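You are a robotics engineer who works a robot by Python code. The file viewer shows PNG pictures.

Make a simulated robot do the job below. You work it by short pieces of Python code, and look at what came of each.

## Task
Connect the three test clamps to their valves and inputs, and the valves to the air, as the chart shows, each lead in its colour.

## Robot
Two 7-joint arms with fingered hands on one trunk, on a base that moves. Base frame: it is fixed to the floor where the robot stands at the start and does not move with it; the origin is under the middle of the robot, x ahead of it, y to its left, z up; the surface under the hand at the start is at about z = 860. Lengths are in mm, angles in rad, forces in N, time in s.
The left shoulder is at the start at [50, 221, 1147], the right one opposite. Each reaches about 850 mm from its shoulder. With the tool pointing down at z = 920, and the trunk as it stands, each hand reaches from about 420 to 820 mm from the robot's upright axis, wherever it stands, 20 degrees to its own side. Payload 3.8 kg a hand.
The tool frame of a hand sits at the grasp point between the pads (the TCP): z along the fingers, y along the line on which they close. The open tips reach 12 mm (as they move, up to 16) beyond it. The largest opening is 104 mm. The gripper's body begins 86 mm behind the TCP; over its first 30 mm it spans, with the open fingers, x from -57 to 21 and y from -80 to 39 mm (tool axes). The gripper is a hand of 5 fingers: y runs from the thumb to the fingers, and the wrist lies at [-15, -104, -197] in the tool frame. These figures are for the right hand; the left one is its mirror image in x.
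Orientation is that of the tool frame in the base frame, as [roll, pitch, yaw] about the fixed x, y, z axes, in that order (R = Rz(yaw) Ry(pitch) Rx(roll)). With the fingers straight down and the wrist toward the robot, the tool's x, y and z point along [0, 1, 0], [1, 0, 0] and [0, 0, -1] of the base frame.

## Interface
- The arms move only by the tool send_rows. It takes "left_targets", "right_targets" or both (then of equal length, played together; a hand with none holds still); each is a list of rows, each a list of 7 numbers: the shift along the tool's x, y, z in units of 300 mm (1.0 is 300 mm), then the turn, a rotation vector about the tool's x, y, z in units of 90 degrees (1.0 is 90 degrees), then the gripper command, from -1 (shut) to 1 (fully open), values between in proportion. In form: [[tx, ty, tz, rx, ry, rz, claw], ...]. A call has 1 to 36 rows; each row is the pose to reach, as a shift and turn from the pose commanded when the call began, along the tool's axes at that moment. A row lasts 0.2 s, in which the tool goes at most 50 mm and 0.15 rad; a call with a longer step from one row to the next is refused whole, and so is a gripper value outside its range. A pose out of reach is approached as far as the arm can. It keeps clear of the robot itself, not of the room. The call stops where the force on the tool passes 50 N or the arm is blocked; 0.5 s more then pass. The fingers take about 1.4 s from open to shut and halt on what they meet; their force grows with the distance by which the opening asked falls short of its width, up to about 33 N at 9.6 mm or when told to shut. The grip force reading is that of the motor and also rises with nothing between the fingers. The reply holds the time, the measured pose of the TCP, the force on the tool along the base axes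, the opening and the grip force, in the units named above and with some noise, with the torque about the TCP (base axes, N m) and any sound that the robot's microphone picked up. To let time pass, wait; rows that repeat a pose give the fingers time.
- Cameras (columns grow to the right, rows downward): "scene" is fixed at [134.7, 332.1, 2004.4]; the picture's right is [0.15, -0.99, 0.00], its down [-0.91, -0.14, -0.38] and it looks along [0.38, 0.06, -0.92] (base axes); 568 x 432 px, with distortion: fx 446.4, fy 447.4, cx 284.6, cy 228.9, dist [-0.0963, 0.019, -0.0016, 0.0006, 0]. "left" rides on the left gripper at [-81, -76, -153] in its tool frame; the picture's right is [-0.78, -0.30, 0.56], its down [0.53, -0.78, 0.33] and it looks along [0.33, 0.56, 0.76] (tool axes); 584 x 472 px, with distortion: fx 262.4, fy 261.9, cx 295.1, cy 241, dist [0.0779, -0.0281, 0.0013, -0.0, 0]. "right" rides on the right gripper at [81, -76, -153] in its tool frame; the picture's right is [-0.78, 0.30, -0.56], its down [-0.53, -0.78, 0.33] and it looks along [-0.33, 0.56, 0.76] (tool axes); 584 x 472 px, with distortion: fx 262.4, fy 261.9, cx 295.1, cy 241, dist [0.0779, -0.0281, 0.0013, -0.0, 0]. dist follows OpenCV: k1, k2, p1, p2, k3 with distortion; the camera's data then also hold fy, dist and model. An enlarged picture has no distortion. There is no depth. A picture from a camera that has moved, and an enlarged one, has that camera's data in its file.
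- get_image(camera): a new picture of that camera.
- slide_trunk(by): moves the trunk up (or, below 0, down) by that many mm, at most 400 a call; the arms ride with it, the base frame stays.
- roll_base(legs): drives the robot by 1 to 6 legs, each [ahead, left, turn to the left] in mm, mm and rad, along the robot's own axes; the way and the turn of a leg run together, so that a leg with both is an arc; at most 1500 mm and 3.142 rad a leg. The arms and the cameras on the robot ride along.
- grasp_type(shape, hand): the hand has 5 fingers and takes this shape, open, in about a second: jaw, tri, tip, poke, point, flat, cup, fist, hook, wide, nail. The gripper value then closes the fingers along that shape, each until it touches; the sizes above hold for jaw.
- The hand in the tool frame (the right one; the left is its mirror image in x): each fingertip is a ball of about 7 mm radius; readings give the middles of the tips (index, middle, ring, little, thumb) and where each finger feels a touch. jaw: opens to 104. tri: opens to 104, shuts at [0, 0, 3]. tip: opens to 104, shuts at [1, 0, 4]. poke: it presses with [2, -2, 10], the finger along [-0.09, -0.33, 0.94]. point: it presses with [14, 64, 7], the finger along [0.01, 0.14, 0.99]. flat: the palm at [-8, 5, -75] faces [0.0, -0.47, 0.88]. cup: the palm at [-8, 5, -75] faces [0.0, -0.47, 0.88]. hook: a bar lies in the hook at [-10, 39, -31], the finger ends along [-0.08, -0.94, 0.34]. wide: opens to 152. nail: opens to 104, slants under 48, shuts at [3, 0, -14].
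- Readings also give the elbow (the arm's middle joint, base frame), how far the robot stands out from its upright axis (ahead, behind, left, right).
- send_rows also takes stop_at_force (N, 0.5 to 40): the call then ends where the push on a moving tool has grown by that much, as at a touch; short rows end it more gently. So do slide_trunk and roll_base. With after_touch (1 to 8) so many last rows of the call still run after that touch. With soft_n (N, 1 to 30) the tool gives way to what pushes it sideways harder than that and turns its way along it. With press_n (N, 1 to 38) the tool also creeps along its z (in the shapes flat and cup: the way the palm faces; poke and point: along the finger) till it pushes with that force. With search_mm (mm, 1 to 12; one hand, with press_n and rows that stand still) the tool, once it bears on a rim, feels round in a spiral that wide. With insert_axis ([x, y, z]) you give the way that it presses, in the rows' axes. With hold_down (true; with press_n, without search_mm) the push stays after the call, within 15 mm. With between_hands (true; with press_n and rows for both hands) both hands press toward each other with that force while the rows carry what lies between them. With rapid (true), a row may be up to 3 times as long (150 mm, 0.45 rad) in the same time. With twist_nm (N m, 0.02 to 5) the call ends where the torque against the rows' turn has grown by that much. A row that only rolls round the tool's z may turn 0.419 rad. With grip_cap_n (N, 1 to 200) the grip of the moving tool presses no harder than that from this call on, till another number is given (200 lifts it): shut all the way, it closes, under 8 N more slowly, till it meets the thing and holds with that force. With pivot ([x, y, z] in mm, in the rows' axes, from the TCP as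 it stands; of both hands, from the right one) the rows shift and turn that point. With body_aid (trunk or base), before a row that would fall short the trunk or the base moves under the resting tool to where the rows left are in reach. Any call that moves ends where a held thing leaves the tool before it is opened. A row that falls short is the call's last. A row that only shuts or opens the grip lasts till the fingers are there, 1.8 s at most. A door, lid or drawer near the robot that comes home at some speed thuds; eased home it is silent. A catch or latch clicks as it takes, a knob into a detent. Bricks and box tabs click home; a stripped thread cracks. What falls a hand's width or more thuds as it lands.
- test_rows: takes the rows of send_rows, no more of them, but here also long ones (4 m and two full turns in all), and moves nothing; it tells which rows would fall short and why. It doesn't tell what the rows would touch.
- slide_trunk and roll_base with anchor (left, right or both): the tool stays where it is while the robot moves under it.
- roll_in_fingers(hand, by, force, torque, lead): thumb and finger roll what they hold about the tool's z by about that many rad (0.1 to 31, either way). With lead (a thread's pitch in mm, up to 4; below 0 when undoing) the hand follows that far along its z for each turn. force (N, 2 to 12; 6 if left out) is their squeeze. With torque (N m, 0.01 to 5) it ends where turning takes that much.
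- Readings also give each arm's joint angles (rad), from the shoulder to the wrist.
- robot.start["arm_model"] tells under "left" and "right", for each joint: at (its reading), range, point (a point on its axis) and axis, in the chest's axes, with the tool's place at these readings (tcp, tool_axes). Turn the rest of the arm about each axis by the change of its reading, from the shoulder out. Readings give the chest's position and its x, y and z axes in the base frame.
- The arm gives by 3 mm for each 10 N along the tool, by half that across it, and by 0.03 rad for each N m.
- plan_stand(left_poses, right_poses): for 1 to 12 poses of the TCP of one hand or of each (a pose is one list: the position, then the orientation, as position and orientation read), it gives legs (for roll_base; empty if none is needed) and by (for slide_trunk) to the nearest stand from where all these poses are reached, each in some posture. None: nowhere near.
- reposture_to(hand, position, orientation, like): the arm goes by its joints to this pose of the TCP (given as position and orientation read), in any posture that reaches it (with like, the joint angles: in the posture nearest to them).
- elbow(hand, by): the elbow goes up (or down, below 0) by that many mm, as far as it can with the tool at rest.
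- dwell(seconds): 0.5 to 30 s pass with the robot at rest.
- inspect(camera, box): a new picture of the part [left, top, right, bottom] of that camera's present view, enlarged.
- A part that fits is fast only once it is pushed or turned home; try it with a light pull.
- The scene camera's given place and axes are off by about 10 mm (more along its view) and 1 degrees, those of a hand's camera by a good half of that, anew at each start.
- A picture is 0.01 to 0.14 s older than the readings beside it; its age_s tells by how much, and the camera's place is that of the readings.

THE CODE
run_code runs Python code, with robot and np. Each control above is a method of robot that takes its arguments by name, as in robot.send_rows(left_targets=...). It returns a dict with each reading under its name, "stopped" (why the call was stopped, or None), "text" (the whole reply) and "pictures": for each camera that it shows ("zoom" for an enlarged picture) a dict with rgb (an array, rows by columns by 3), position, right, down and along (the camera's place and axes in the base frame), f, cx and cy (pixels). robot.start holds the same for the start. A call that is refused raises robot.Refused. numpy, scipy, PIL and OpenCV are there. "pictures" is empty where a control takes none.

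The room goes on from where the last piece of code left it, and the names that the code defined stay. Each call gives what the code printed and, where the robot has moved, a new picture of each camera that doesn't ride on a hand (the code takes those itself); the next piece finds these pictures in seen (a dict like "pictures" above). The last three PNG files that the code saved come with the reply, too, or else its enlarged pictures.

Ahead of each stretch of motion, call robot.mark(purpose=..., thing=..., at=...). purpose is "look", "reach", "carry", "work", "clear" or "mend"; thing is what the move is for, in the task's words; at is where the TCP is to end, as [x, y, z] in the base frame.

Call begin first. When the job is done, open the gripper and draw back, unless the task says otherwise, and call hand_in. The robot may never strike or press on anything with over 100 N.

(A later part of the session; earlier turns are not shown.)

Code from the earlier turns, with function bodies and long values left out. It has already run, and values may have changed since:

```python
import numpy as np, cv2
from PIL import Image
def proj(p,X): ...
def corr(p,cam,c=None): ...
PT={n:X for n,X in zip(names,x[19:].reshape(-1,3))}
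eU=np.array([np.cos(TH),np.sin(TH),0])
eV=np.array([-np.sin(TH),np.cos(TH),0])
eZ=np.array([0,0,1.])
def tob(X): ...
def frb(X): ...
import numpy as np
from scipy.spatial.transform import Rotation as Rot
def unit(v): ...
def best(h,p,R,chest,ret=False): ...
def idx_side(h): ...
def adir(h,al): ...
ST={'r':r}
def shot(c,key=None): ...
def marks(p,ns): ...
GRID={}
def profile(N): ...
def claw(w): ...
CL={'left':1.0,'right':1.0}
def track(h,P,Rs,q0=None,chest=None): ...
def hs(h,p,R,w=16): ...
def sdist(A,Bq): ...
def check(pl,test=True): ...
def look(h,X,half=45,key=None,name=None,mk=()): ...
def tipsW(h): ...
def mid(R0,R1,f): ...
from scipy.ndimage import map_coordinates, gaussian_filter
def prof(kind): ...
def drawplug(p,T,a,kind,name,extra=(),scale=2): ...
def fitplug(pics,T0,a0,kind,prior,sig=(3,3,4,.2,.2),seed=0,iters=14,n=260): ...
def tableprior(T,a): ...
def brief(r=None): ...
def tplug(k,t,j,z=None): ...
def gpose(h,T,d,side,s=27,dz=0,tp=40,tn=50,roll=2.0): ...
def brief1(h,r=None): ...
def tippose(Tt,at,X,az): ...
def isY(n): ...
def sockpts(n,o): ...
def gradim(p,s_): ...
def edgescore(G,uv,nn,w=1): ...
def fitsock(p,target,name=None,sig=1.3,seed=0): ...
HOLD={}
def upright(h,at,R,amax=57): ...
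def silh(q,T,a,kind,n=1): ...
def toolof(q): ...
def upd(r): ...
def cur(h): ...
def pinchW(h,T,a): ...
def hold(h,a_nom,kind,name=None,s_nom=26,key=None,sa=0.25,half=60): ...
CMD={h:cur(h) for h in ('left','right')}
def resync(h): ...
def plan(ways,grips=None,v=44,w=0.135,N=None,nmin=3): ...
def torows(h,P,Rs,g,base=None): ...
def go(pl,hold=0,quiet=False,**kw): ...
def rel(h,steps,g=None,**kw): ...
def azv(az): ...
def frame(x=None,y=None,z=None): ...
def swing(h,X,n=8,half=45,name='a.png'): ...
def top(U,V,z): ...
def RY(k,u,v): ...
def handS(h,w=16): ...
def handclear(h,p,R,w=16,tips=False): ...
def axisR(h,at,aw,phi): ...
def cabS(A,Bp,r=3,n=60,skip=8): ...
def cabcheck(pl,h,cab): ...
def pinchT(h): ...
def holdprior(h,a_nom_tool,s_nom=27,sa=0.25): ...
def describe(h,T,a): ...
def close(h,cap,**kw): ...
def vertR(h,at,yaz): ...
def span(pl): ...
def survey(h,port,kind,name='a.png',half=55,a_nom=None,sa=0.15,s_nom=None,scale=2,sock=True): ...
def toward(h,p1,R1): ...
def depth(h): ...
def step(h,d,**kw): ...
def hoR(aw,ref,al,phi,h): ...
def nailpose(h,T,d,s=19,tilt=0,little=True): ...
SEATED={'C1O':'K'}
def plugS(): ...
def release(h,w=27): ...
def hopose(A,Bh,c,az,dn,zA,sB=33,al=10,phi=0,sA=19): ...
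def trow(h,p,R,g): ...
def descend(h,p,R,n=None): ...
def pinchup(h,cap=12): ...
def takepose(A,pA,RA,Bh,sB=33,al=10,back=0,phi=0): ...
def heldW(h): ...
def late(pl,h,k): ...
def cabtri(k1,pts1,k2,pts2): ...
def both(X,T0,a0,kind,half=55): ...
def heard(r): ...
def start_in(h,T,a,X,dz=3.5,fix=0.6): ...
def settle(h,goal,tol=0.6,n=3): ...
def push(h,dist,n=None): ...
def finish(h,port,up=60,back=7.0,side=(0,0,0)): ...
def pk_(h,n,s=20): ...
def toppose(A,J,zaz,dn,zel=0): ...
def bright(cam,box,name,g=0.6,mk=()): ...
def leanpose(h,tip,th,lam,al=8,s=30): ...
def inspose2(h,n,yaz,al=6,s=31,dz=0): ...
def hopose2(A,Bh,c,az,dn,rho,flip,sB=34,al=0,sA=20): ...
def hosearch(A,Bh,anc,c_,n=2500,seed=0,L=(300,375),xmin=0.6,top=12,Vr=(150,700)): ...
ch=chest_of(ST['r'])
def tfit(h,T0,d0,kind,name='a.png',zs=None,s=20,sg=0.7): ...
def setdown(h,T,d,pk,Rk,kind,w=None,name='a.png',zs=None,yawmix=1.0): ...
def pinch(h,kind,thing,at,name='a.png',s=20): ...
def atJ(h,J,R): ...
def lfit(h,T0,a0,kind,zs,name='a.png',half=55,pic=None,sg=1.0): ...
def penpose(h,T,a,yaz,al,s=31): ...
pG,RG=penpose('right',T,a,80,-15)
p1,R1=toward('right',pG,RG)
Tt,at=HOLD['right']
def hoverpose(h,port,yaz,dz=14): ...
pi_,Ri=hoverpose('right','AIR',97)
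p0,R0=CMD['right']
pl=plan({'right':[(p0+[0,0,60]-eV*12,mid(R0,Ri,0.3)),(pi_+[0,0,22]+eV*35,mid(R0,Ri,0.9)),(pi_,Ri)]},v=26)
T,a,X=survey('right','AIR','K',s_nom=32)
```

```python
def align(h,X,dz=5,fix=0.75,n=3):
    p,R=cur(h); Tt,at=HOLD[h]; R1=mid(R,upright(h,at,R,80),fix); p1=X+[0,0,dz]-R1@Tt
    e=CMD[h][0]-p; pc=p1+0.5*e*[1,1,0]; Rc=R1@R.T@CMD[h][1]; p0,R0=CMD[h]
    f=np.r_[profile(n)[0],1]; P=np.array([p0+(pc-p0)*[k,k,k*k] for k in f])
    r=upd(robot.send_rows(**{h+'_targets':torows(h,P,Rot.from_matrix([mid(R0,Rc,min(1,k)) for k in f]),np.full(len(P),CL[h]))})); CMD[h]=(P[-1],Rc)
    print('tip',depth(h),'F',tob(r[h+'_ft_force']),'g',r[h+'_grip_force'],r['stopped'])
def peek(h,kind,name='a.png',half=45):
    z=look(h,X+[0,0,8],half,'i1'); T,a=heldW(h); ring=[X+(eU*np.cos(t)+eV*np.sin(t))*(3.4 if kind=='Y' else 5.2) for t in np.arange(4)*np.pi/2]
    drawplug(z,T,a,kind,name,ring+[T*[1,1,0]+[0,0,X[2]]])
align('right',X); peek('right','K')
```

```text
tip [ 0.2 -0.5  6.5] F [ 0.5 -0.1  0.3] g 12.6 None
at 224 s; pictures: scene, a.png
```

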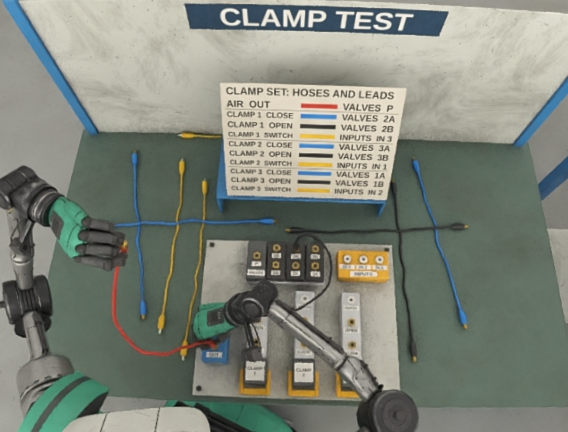

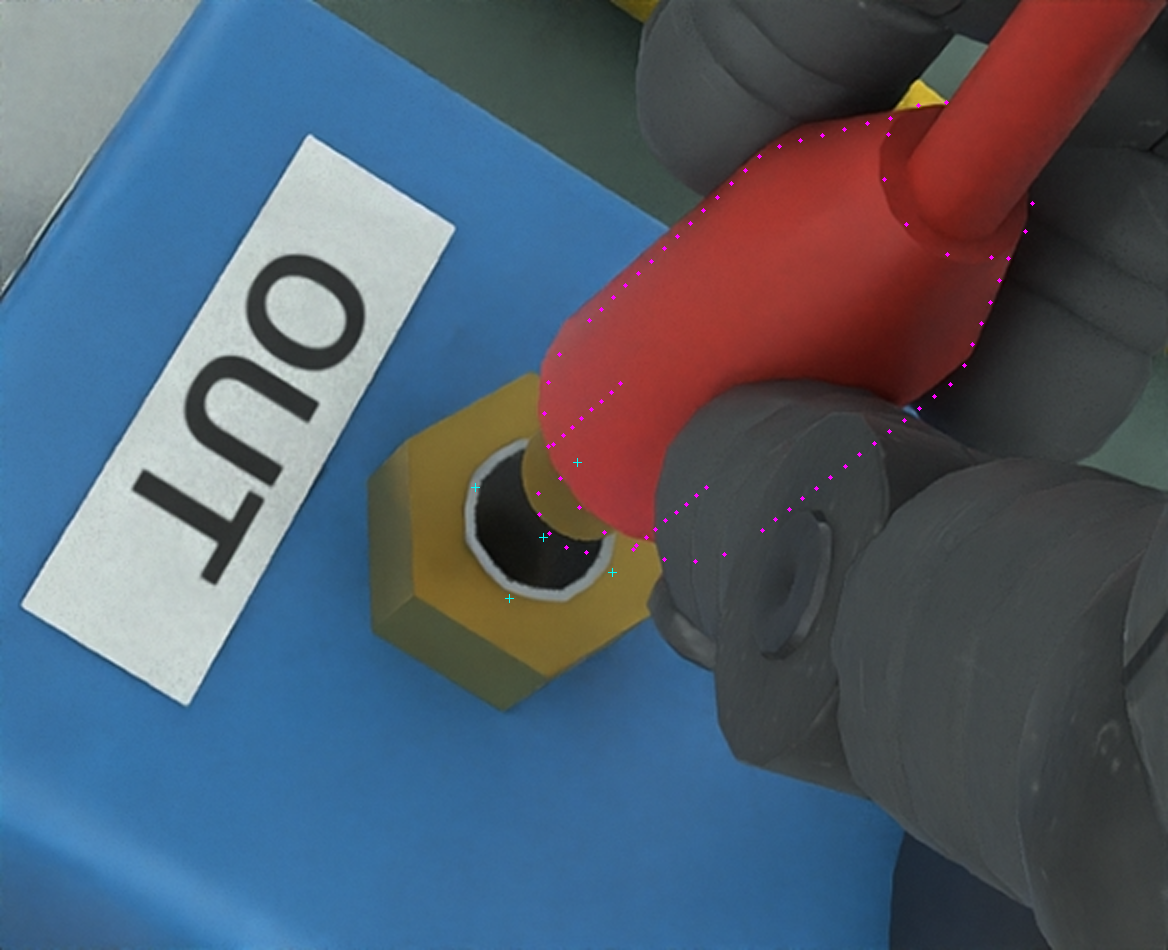

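```python
def seat(h,port,kind,thing):
    robot.mark(purpose='work',thing=thing,at=(X-[0,0,13.4]-cur(h)[1]@HOLD[h][0]).tolist())
    z0=depth(h)[2]; r=push(h,z0+3.0,n=4); d=depth(h)[2]; F=r[h+'_ft_force'][2]
    if d>-1.5 and F>2.5: print('ON RIM'); return False
    r=push(h,4.0,n=2); d=depth(h)[2]; F=r[h+'_ft_force'][2]
    if d>-3.5: print('NOT SINKING'); return False
    r=push(h,11.5)
    for i in range(2):
        if not heard(r) and r[h+'_ft_force'][2]<19: r=push(h,2.0)
    return bool(heard(r))
ok=seat('right','AIR','K','red lead, first plug into AIR OUT'); print(ok); brief1('right'); peek('right','K')
```

```text
tip [-0.3  0.9 -4.3] F [ 0.  -0.8  1.4] None []
tip [-0.6 -1.  -5.8] F [-0.6 -1.5  3.4] None []
tip [ -1.3  -0.3 -12.3] F [-0.8 -5.  19.1] None []
False
t 228.0 None [] right [319.2 473.4 949.3] F [-0.2, -5.1, 19.1] w 2.7 g 17.7 tips [10.2, 14.2, 5.6] [-0.5, -6.4, 2.3] touch [[8.2, 10.4, 5.1], [0.1, -3.4, 1.9]]
at 228 s; pictures: scene, a.png
```

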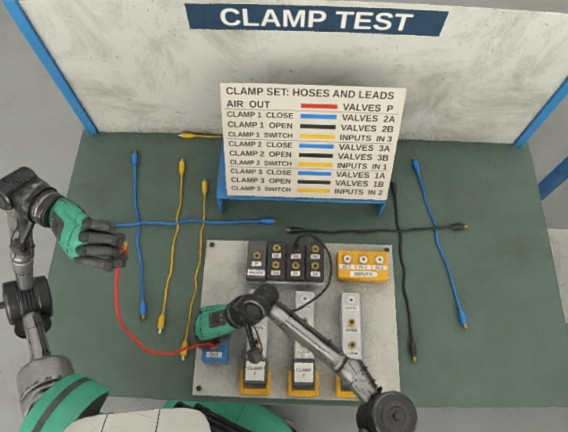

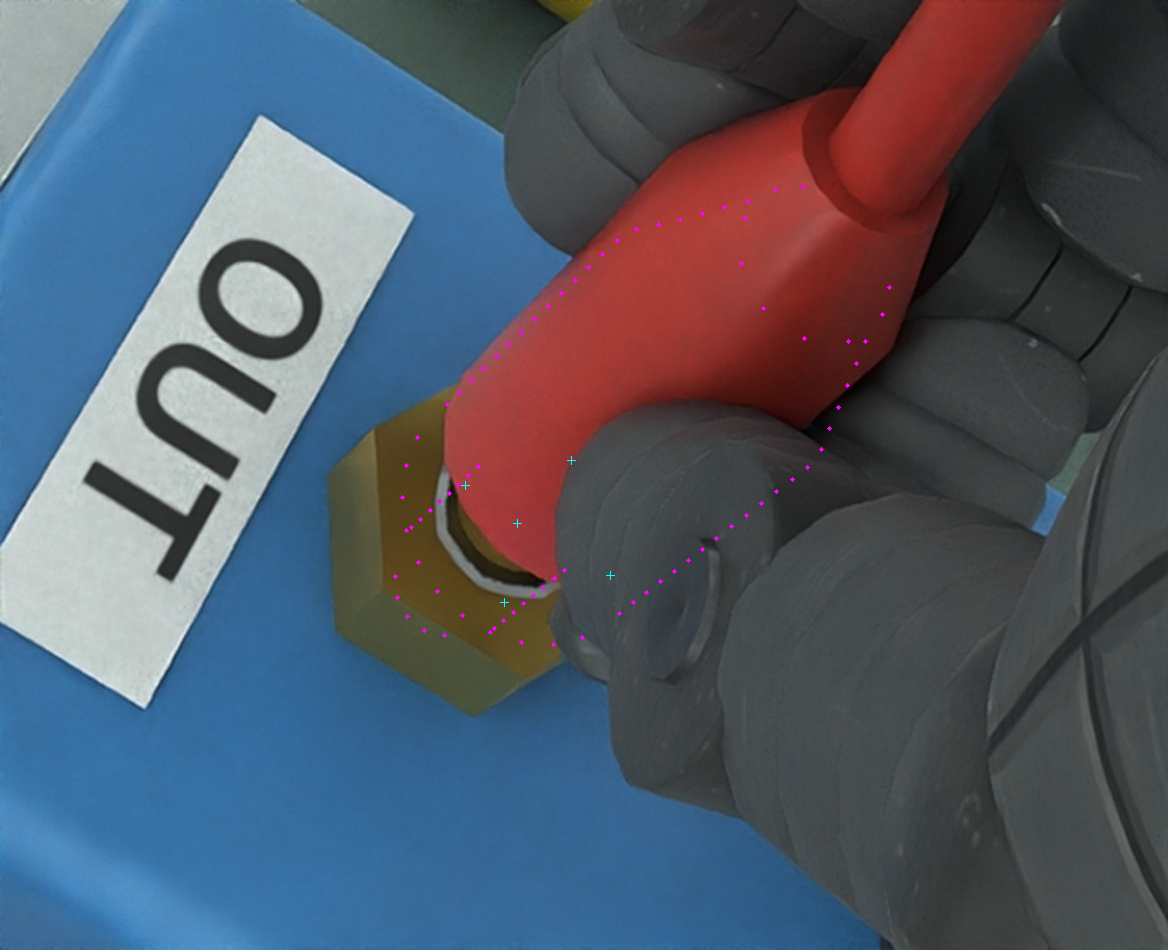

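```python
def infit(h,kind,dep0=7,name='a.png',half=45):
    z=look(h,X+[0,0,12],half,'i1'); sh,uv=fitsock(z,min(list(GRID)+['AIR'],key=lambda n:np.linalg.norm(PT[n]-X)),sig=2.5); Xs=min([PT[n] for n in list(GRID)+['AIR']],key=lambda q:np.linalg.norm(q-X))+sh
    if np.linalg.norm(Xs-X)>2.0: Xs=X
    bestf=None
    for a0 in (heldW(h)[1],-eZ,unit(-eZ-0.2*cur(h)[1][:,1]),unit(-eZ+0.2*cur(h)[1][:,1])):
        def prior(T,a):
            k=(T[2]-Xs[2]+2)/a[2]; c=T-a*k-Xs; return [c[0]/0.5,c[1]/0.5,(Xs[2]-T[2]-dep0)/5]
        f=fitplug([z],Xs+a0*dep0,a0,kind,prior,sig=(1.5,1.5,3,.1,.1),n=200)
        if bestf is None or f[2]>bestf[2]: bestf=f
    T,a,sc,sd=bestf; print('score %.0f'%sc,'tip-hole',tob(T-Xs),'axis',tob(a*100)); H=describe(h,T,a); drawplug(z,T,a,kind,name,list(tipsW(h)[[0,1,4]])); return T,a,H
T,a,H=infit('right','K'); print(ST['r']['right_fingertips'],ST['r']['right_touch'])
```

```text
score 30 tip-hole [-0.2 -0.1 -4.4] axis [   1.1   -2.8 -100. ]
right tip(tool) [-1.3 -2.  29.2] alpha -9.3 ay -7.6 s 26.3 off [3.2 1.4 0.7] tip(bench) [315.9 474.4 918.5] tilt 1.7
[[10.2, 14.2, 5.6], [-10.2, -1.4, 0.6], [-24.5, -4.8, -66.9], [-37.0, -5.0, -70.9], [-0.5, -6.4, 2.3]] [[8.2, 10.4, 5.1], None, None, None, [0.1, -3.4, 1.9]]
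at 228 s; pictures: a.png
```

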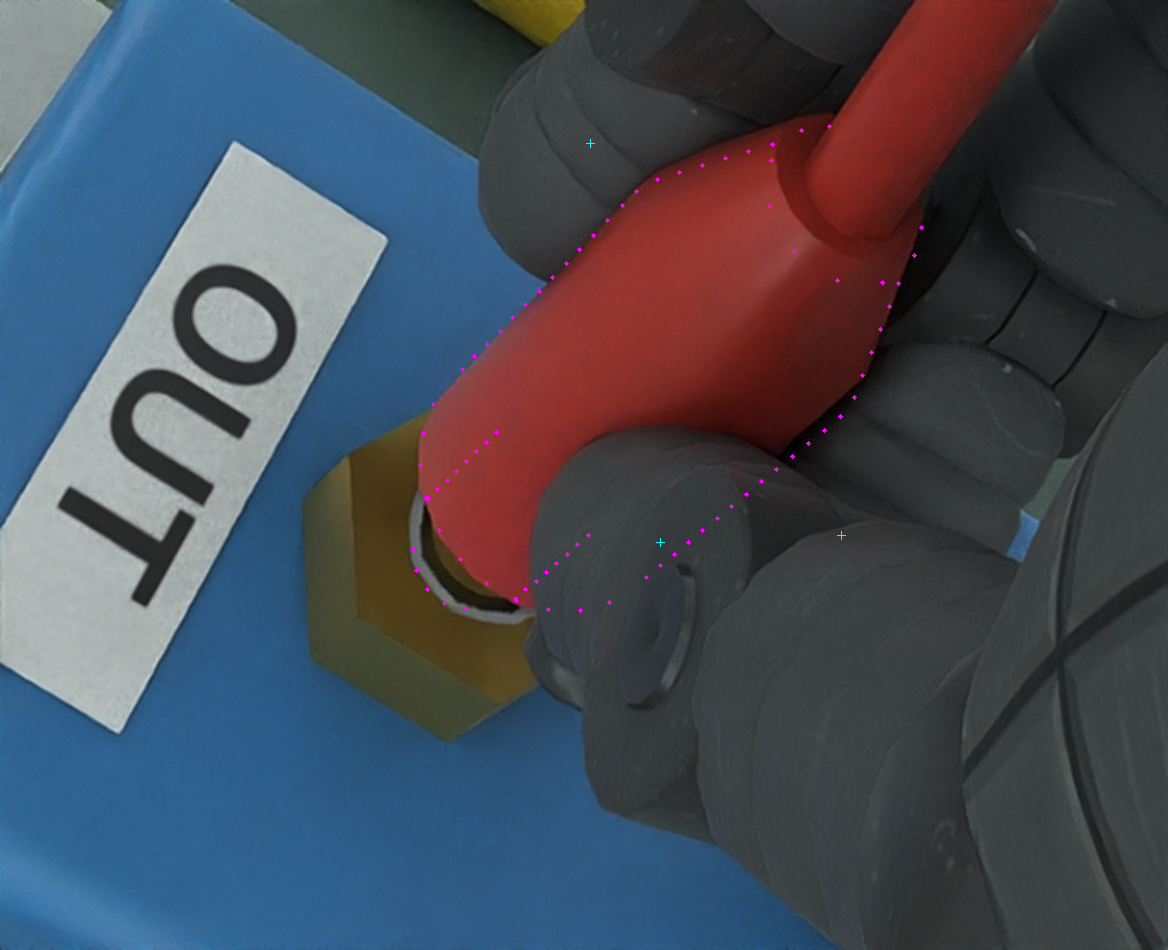

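```python
HOLD['right']=H
r=step('right',np.array([0,0,6.0])-eV*2.6); print(r['right_fingertips'])
T,a,H=infit('right','K',6)
```

```text
tip [-1.7 -0.2 -4.5] F [-1.1 -1.2  6. ] g 18.2 None [] [[7.6, 11.0, 5.7], [0.8, -3.3, 1.9]]
[[10.2, 14.2, 5.6], [-10.2, -1.4, 0.6], [-24.5, -4.8, -66.9], [-37.0, -5.0, -70.9], [-0.5, -6.4, 2.3]]
score 30 tip-hole [-0.2 -0.1 -4.9] axis [  2.3  -2.6 -99.9]
right tip(tool) [-2.3 -1.  30. ] alpha -10.1 ay -7.3 s 27.1 off [2.7 2.4 0.8] tip(bench) [316.6 474.8 918.2] tilt 2.0
at 229 s; pictures: scene, a.png
```

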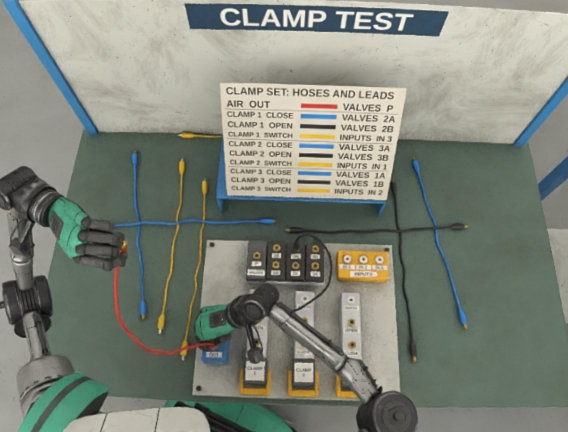

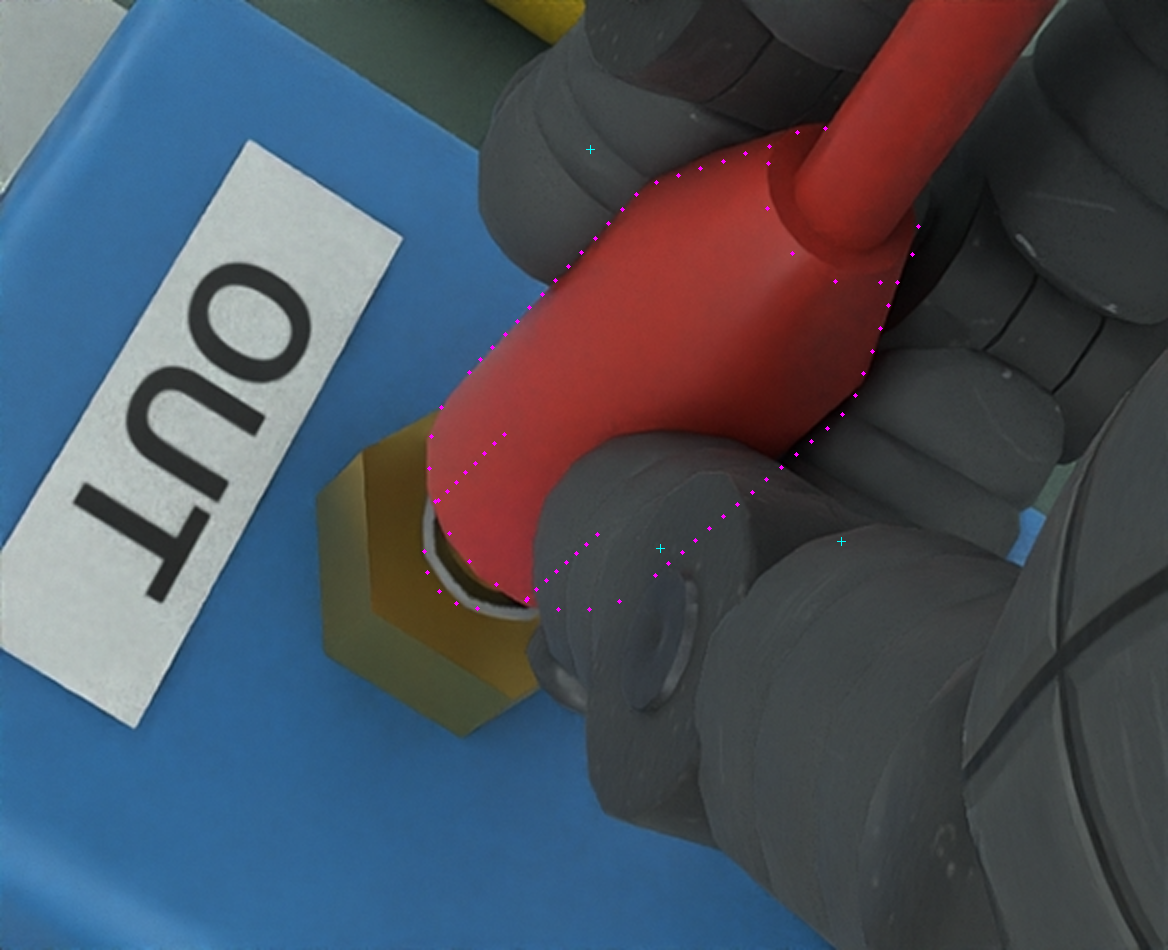

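```python
HOLD['right']=H
def press_home(h,steps=(3.5,3,2.5,2.5,2.5,2,2),k=0.45,fmax=21):
    for dz in steps:
        F=np.array(ST['r'][h+'_ft_force']); lat=F*[1,1,0]; lat=lat*k*(np.linalg.norm(lat)>1.0)
        p,R=CMD[h]; P=p+np.outer([0.6,1],lat-eZ*dz); r=upd(robot.send_rows(**{h+'_targets':torows(h,P,Rot.from_matrix([R]*2),np.full(2,CL[h]))})); CMD[h]=(P[-1],R)
        print('tip',depth(h),'F',tob(r[h+'_ft_force']),'g',r[h+'_grip_force'],r['stopped'],heard(r))
        if heard(r): return True
        if r[h+'_ft_force'][2]>fmax or r['stopped']: return False
    return False
ok=press_home('right'); print(ok,ST['r']['right_fingertips'])
T,a,H=infit('right','K',13 if ok else 8)
```

```text
tip [-2.1 -0.2 -6.2] F [-0.2  0.1 10. ] g 17.9 None []
tip [-1.5 -1.1 -8.1] F [-1.7 -1.6 12.7] g 18.1 None []
tip [ -3.   -1.4 -12.4] F [-1.5  0.1 11.2] g 18.0 None ['heard: snap']
True [[10.2, 14.2, 5.6], [-10.2, -1.4, 0.6], [-24.5, -4.8, -66.9], [-37.0, -5.0, -70.9], [-0.5, -6.4, 2.3]]
score 19 tip-hole [ -0.8  -2.7 -15.9] axis [  4.4 -20.5 -97.8]
right tip(tool) [-4.8 -2.9 33. ] alpha -10.2 ay -18.1 s 30.0 off [0.5 6.4 2.2] tip(bench) [316.9 471.  907.7] tilt 12.1
at 231 s; pictures: scene, a.png
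```

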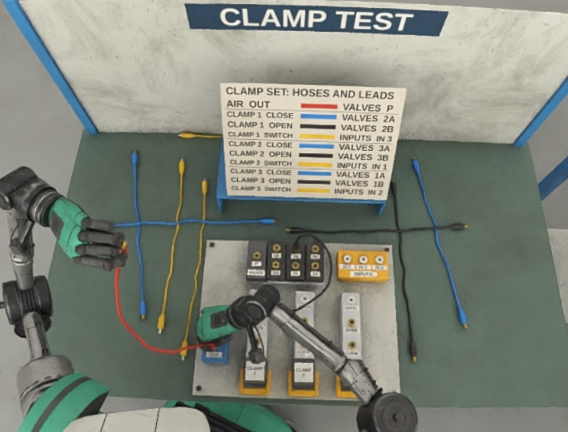

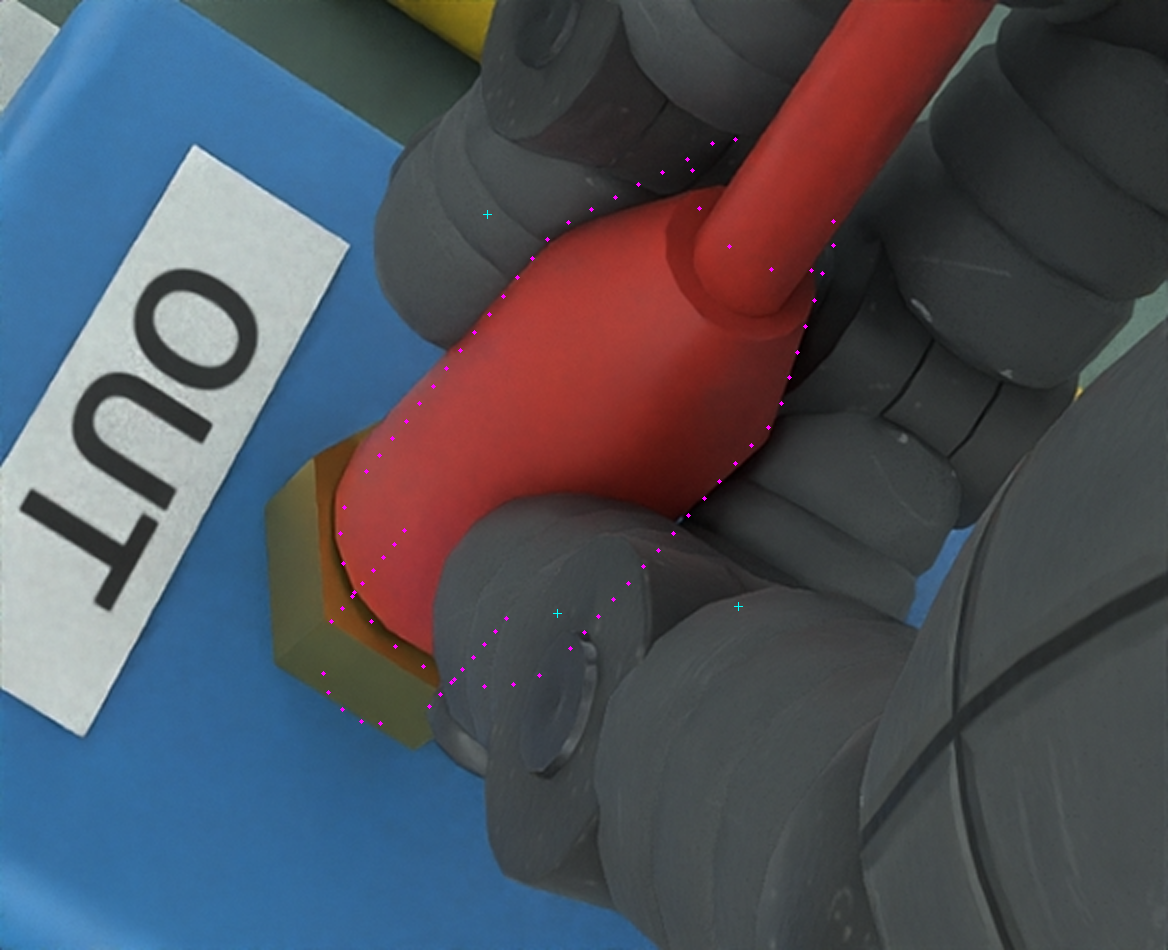

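```python
SEATED['AIR']='R'
def finish(h,port,back=6.5,away=35,up=75,wide=80,w0=28,ydir=0):
    p,R=CMD[h]; P=p+np.outer([0.6,1,1],[0,0,back]); r=upd(robot.send_rows(**{h+'_targets':torows(h,P,Rot.from_matrix([R]*3),np.full(3,CL[h]))})); CMD[h]=(P[-1],R)
    print('pull: tip',depth(h),'F',tob(r[h+'_ft_force']),heard(r))
    sd=unit(R[:,0]*[1,1,0])*(-idx_side(h))*away+unit(R[:,1]*[1,1,0])*ydir
    robot.mark(purpose='clear',thing='plug in '+port,at=(cur(h)[0]+[0,0,up]+sd).tolist())
    release(h,w0); p=CMD[h][0]
    zz=np.array([6,15,25,36,50,64,75])/75*up; ff=[0,0,0.05,0.3,0.6,0.87,1]; ww=[w0,w0+4,45,60,72,wide,wide]
    pl={h:(np.array([p+[0,0,z]+sd*f for z,f in zip(zz,ff)]),Rot.from_matrix([R]*7),np.array([claw(w) for w in ww]))}
    return go(pl)
r=finish('right','AIR')
bright('right',[120,120,520,443],'a.png',0.8)
res=hosearch('left','right',PT['AIR']+[0,0,37],ch,n=3000,seed=1,L=(335,365),xmin=0.7,top=0)
for r_ in [x for x in res if -0.62<x[9][2]<-0.3][:12]: print(r_)
```

```text
pull: tip [ -1.4  -1.7 -10. ] F [ 0.5  0.4 -1.1] []
t 233.0 None [] right [318.2 470.3 944.4] F [0.0, -0.3, -0.1] w 30.0 g 0.1 tips [8.0, 21.2, 4.0] [0.0, -21.4, 3.4] touch []
["right joints allow a turn about the tool's z of: [4.014, -2.094]"]
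err [1.9 1.8 0.5] 0.005 t 235.4 None [] right [ 351.5  476.1 1018.8] F [-0.2, 0.1, 1.1] w 79.7 g 0.0 tips [8.9, 47.4, 3.8] [-0.1, -48.1, 2.6] touch []
(0.93, 0.93, 1.06, [590.0, 260.0, 1090.0], 20.0, 10.0, 30.0, 1, 361, [0.8, 0.5, -0.4], 107, [-0.0, 0.7, 0.4])
(0.92, 0.99, 0.92, [600.0, 300.0, 1110.0], 10.0, 20.0, 20.0, 1, 352, [0.8, 0.4, -0.4], 107, [-1.2, 0.6, 1.3])
(0.85, 0.87, 0.85, [570.0, 260.0, 1090.0], 10.0, 20.0, 20.0, 1, 346, [0.8, 0.5, -0.4], 107, [-1.1, 0.6, 1.2])
(0.84, 1.02, 0.84, [650.0, 420.0, 1100.0], 20.0, 20.0, 60.0, 1, 349, [0.7, -0.3, -0.6], 107, [1.3, 0.3, -0.4])
(0.83, 0.95, 0.83, [640.0, 430.0, 1150.0], -0.0, 20.0, 30.0, 1, 360, [0.8, -0.3, -0.6], 107, [0.1, -0.3, 0.6])
(0.83, 0.9, 0.83, [650.0, 410.0, 1130.0], 20.0, 10.0, 20.0, 1, 361, [0.7, 0.3, -0.6], 107, [0.1, 0.5, 0.3])
(0.82, 0.98, 0.82, [630.0, 400.0, 1140.0], 0.0, 20.0, 30.0, 1, 352, [0.8, -0.2, -0.6], 107, [0.8, -0.4, -0.5])
(0.8, 0.92, 0.8, [620.0, 330.0, 1110.0], 0.0, 20.0, 30.0, 1, 351, [0.8, 0.0, -0.6], 107, [1.2, -0.3, -0.9])
(0.79, 0.85, 0.79, [620.0, 430.0, 1160.0], -10.0, 30.0, 30.0, 1, 354, [0.8, -0.5, -0.4], 107, [0.5, -0.6, 0.4])
(0.78, 0.93, 0.78, [650.0, 390.0, 1070.0], 20.0, 30.0, 20.0, 1, 347, [0.8, 0.3, -0.5], 107, [-0.5, 0.6, 1.0])
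(0.78, 0.88, 0.78, [590.0, 380.0, 1160.0], 20.0, 10.0, 60.0, 1, 337, [0.8, -0.3, -0.5], 107, [0.6, 0.2, 0.1])
(0.76, 0.77, 0.76, [590.0, 440.0, 1200.0], 10.0, 20.0, 30.0, 1, 353, [0.9, -0.2, -0.4], 107, [1.2, -0.5, -0.8])
at 235 s; pictures: scene, a.png
```

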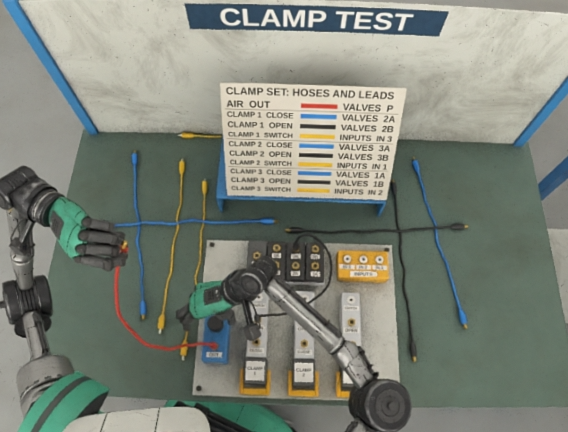

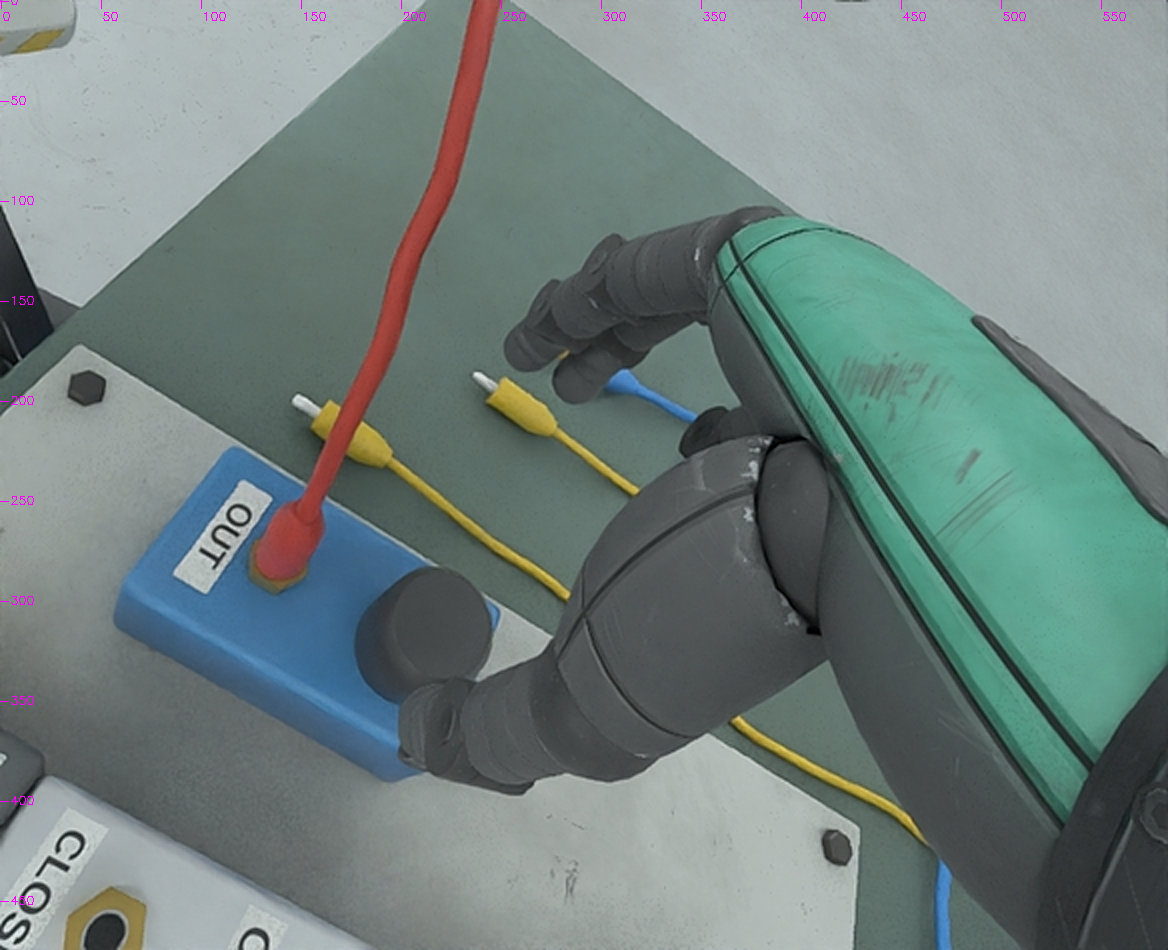

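```python
def takepose(A,pA,RA,Bh,sB=34,al=0,back=0,flip=1,up=0,TA=None):
    Tt,at=HOLD[A]; a=RA@at; T=pA+RA@Tt
    if TA is not None: T,a=TA
    RB=hoR(a,RA[:,2],al,180*flip,Bh); return T-a*(sB+back)-RB@[up*idx_side(Bh),0.7,3.],RB
def span2(pl,h,anc):
    Tt,at=HOLD[h]; return np.linalg.norm(pl[h][0]+pl[h][1].apply(Tt-at*50)-anc,axis=1).round().astype(int).tolist()
(pA,RA),_,aH=hopose2('left','right',[620,350,1135],0,20,30,1)
pS,RS=takepose('left',pA,RA,'right',back=60,up=35); resync('left')
anc=PT['AIR']+[0,0,37]
pl=plan({'left':[(frb([545,500,1245]),mid(CMD['left'][1],RA,0.55)),(pA,RA)],'right':[(frb([420,390,1130]),mid(CMD['right'][1],RS,0.45)),(pS,RS)]},{'right':claw(34)},v=36,w=0.11)
check(pl); print(span2(pl,'left',anc))
for h in pl: print(h,track(h,*pl[h][:2])[0][::2,4:].round(1).tolist())
```

```text
left N 16 clear 0 (99.0, 'table', [-2.0, 15.0, -14.0]) track (0.11, 0.55, 27) [1.01, 0.38, -0.32, 1.31, -1.24, 0.95, 2.45]
right N 16 clear 0 (63.2, 'knob', [0.0, -44.94642857142858, 3.0]) track (0.23, 0.53, 51) [1.15, 0.5, -0.71, 1.92, 0.92, -0.68, -0.73]
arm-arm 15 54
every row is in reach
left fingertips at the last pose, as now bent (base frame): [[575.0, 418.0, 1144.0], [585.0, 464.0, 1150.0], [599.0, 474.0, 1147.0], [611.0, 480.0, 1144.0], [568.0, 430.0, 1123.0]]
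right fingertips at the last pose, as now bent (base frame): [[516.0, 446.0, 1204.0], [522.0, 438.0, 1219.0], [466.0, 379.0, 1228.0], [463.0, 372.0, 1240.0], [508.0, 358.0, 1169.0]]
[370, 369, 367, 364, 362, 359, 356, 352, 349, 346, 345, 345, 347, 351, 354, 355]
left [[-0.6, 1.4, 2.0], [-0.7, 1.4, 2.0], [-0.8, 1.4, 2.1], [-0.9, 1.3, 2.2], [-1.0, 1.2, 2.3], [-1.1, 1.1, 2.4], [-1.2, 1.0, 2.4], [-1.2, 1.0, 2.5]]
right [[2.1, -1.4, -0.7], [2.0, -1.4, -0.7], [1.8, -1.3, -0.7], [1.7, -1.3, -0.7], [1.5, -1.2, -0.7], [1.4, -1.1, -0.8], [1.2, -0.8, -0.7], [0.9, -0.7, -0.7]]
at 235 s; pictures: scene
```

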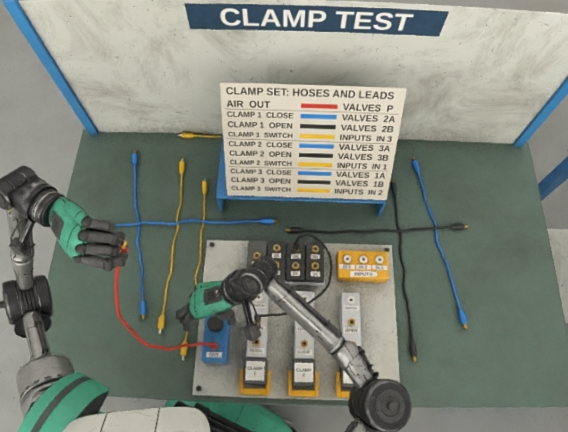

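```python
pS,RS=takepose('left',pA,RA,'right',back=55,up=48); pS=pS+RS@[0,-25,0]
pl=plan({'left':[(frb([580,500,1200]),mid(CMD['left'][1],RA,0.6)),(pA,RA)],'right':[(frb([420,370,1140]),mid(CMD['right'][1],RS,0.45)),(pS,RS)]},{'right':claw(34)},v=36,w=0.11)
check(pl); print(span2(pl,'left',anc))
robot.mark(purpose='carry',thing='red lead, second plug (hand-over)',at=pA.tolist())
go(pl)
def present(A,Bh,kind,s_nom=20):
    hold(A,HOLD[A][1],kind,None,s_nom=s_nom); T,a=heldW(A)
    zb=look(Bh,T-a*55,75,'zb'); za=look(A,T-a*45,75,'za')
    T2,a2,sc,sd=fitplug([za,zb],T,a,kind,lambda T_,a_:list((T_-T)/3),sig=(2,2,2,.1,.1)); print('both: score %.0f'%sc,tob(T2-T),tob(a2*100)); describe(Bh,T2,a2)
    drawplug(za,T2,a2,kind,'a.png'); drawplug(zb,T2,a2,kind,'b.png',list(tipsW(Bh)[[0,1,4]])); return T2,a2
Tq,aq=present('left','right','K')
```

```text
left N 16 clear 0 (99.0, 'table', [-2.0, 15.0, -14.0]) track (0.13, 0.55, 27) [1.01, 0.38, -0.32, 1.31, -1.24, 0.95, 2.45]
right N 16 clear 0 (64.3, 'knob', [0.0, -44.94642857142858, 3.0]) track (0.23, 0.57, 54) [1.18, 0.58, -0.73, 1.89, 1.05, -0.61, -0.8]
arm-arm 15 55
every row is in reach
left fingertips at the last pose, as now bent (base frame): [[575.0, 418.0, 1144.0], [585.0, 464.0, 1150.0], [599.0, 474.0, 1147.0], [611.0, 480.0, 1144.0], [568.0, 430.0, 1123.0]]
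right fingertips at the last pose, as now bent (base frame): [[523.0, 418.0, 1202.0], [528.0, 410.0, 1217.0], [472.0, 351.0, 1226.0], [469.0, 345.0, 1237.0], [514.0, 330.0, 1167.0]]
[368, 363, 358, 353, 350, 348, 346, 344, 340, 338, 338, 340, 344, 350, 354, 355]
["left joints allow a turn about the tool's z of: [0.873, -0.349]", "right joints allow a turn about the tool's z of: [1.222, -4.363]"]
err [ 1.8 -2.   1.5] 0.004 t 239.3 None [] left [ 618.6  338.4 1126.5] F [0.5, -0.7, -1.1] w 9.3 g 11.6 tips [-4.1, 10.9, -13.8] [-1.7, -14.0, -14.8] touch [[-3.8, 7.0, -14.0], [-2.4, -9.2, -14.8]]
err [2.6 1.6 0.7] 0.004 t 239.3 None [] right [ 557.7  308.2 1188.4] F [0.1, 0.1, -0.2] w 35.0 g 0.0 tips [7.8, 24.4, 4.1] [-0.3, -24.8, 3.0] touch []
score 43 left tip(tool) [ 18.1   2.  -14.2] alpha -87.8 ay 5.1 s 21.3 off [-0.1  1.7 -0.7] tip(bench) [ 637.7  350.5 1127.9] tilt 73.3
both: score 69 [ 1.9 -2.3 -0.4] [ 95.8  -1.6 -28.6]
right tip(tool) [48.2 27.2 95.3] alpha -1.6 ay 3.7 s 91.9 off [51.3 21.7  0. ] tip(bench) [ 639.6  348.2 1127.5] tilt 73.4
at 239 s; pictures: scene, a.png, b.png
```

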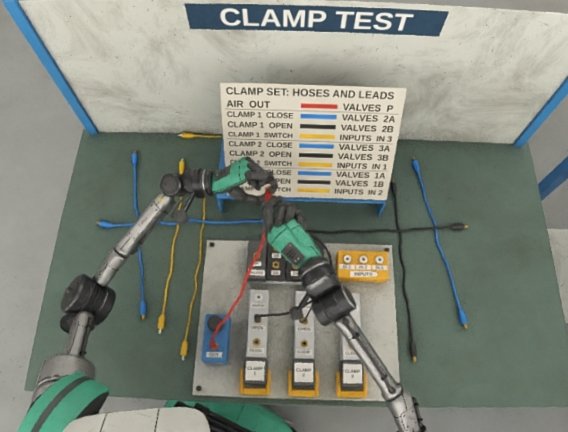

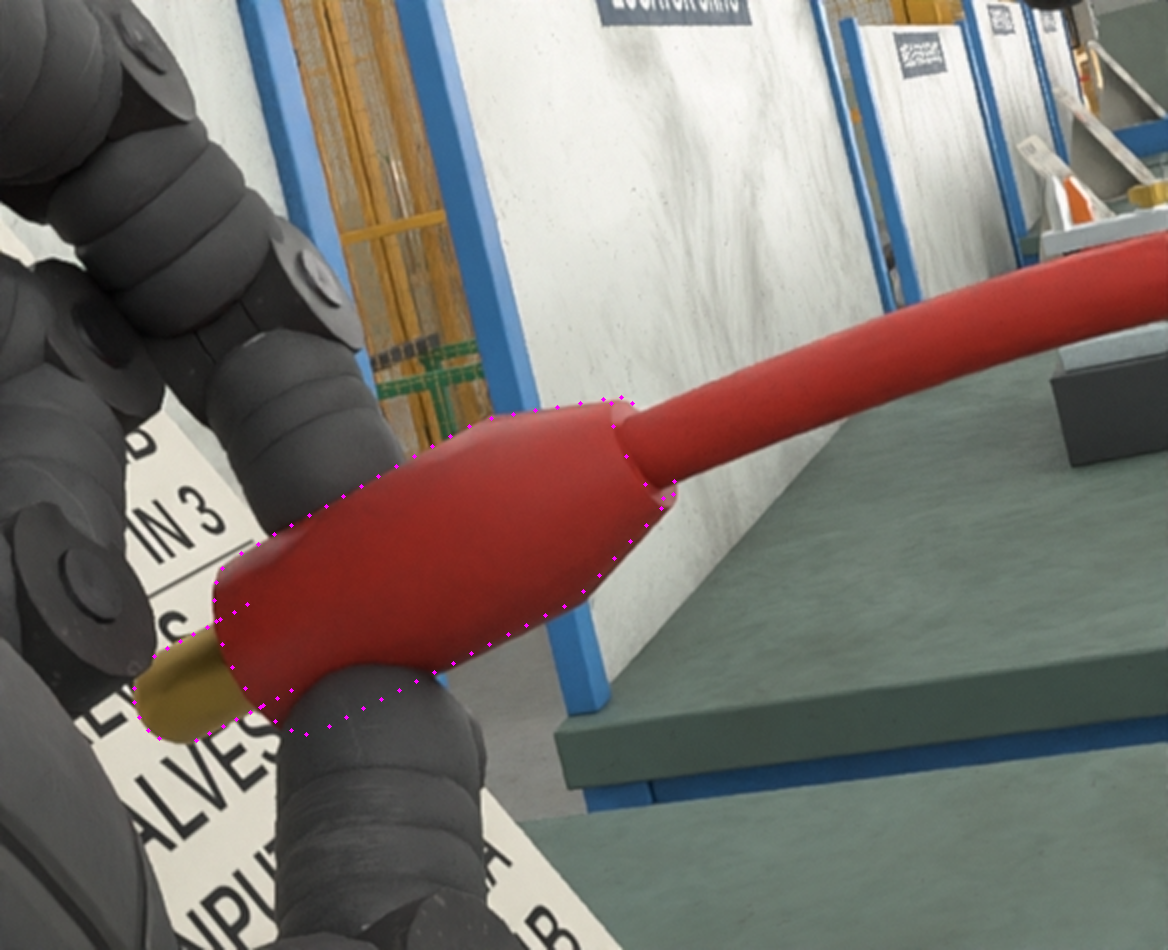

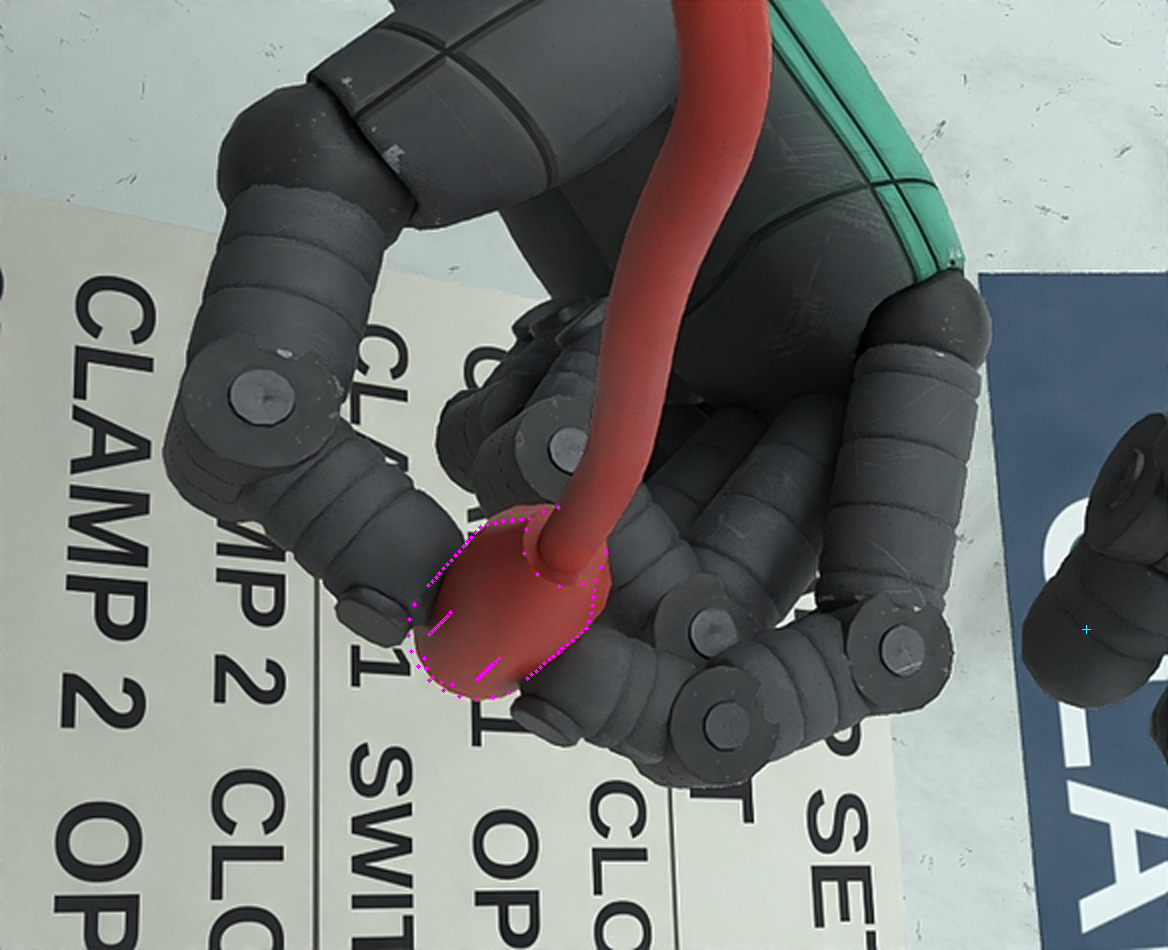

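```python
from scipy.ndimage import distance_transform_edt
def cmask(rgb,col):
    hsv=cv2.cvtColor(np.ascontiguousarray(rgb),cv2.COLOR_RGB2HSV).astype(int); H,S,V=hsv[...,0],hsv[...,1],hsv[...,2]
    if col=='R': return ((H<8)|(H>170))&(S>110)&(V>40)
    if col=='B': return (H>98)&(H<116)&(S>135)&(V>50)
    if col=='Y': return (H>17)&(H<32)&(S>130)&(V>60)
    return (V<62)&(S<70)
def trace(pics,J,d0,col,L=140,st=7,beam=60,seed=0,cap=6):
    rng=np.random.default_rng(seed); Q=[corr(p,p['cam']) for p in pics]; D=[]
    for p in pics:
        m=cmask(p['rgb'],col); D.append(distance_transform_edt(~m)-np.minimum(distance_transform_edt(m),4)*0.6)
    paths=[([J],d0,0.)]
    for k in range(int(L/st)):
        new=[]
        for P,d,c in paths:
            dd=d+rng.normal(0,0.16,(40 if k else 200,3)); dd/=np.linalg.norm(dd,axis=1)[:,None]; X_=P[-1]+dd*st; cost=c+np.sum((dd-d)**2,1)/0.13**2*0.5
            for q,Dm in zip(Q,D):
                uv=proj(q,X_); ok=(uv[:,0]>0)&(uv[:,0]<Dm.shape[1]-1)&(uv[:,1]>0)&(uv[:,1]<Dm.shape[0]-1)&((X_-q['position'])@q['along']>20)
                v=np.full(len(X_),1.0); v[ok]=np.minimum(cap,map_coordinates(Dm,uv[ok].T[::-1],order=1)); cost=cost+v
            new+=[(P+[X_[i]],dd[i],cost[i]) for i in np.argsort(cost)[:8]]
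        new.sort(key=lambda x:x[2]); paths=new[:beam]
    return np.array(paths[0][0])
def showtrace(pics,C,name='c.png'):
    ims=[]
    for p in pics:
        im=np.ascontiguousarray(p['rgb']).copy()
        for u,v in marks(p,list(C)): cv2.circle(im,(int(round(u)),int(round(v))),1,(0,255,255),-1)
        ims.append(cv2.resize(im,(584,472)))
    Image.fromarray(np.hstack(ims)).save(name)
pics=[shot('left'),shot('right')]; C=trace(pics,Tq-aq*50,-aq,'R',L=150); showtrace(pics,C,'a.png')
cab=np.c_[C,np.full(len(C),3)][2:]
for al in (-4,0,4,8):
    pT,RT_=takepose('left',*cur('left'),'right',al=al,TA=(Tq,aq)); print(al,round(sdist(hs('right',pT,RT_,16),cab),1),[round(sdist(hs('left',*cur('left'),10),hs('right',pT,RT_,w)),1) for w in (30,14)])
pT,RT_=takepose('left',*cur('left'),'right',al=0,TA=(Tq,aq)); print(((C-pT)@RT_)[::3].round().tolist())
```

```text
-4 -1.1 [7.2, 1.5]
0 -8.5 [7.1, 1.1]
4 -15.7 [6.8, 0.7]
8 -19.0 [6.5, 0.4]
[[0.0, 1.0, -13.0], [2.0, 0.0, -34.0], [7.0, -0.0, -54.0], [11.0, -3.0, -75.0], [14.0, -6.0, -95.0], [17.0, -10.0, -116.0], [23.0, -17.0, -135.0], [28.0, -25.0, -153.0]]
at 239 s; pictures: a.png
```

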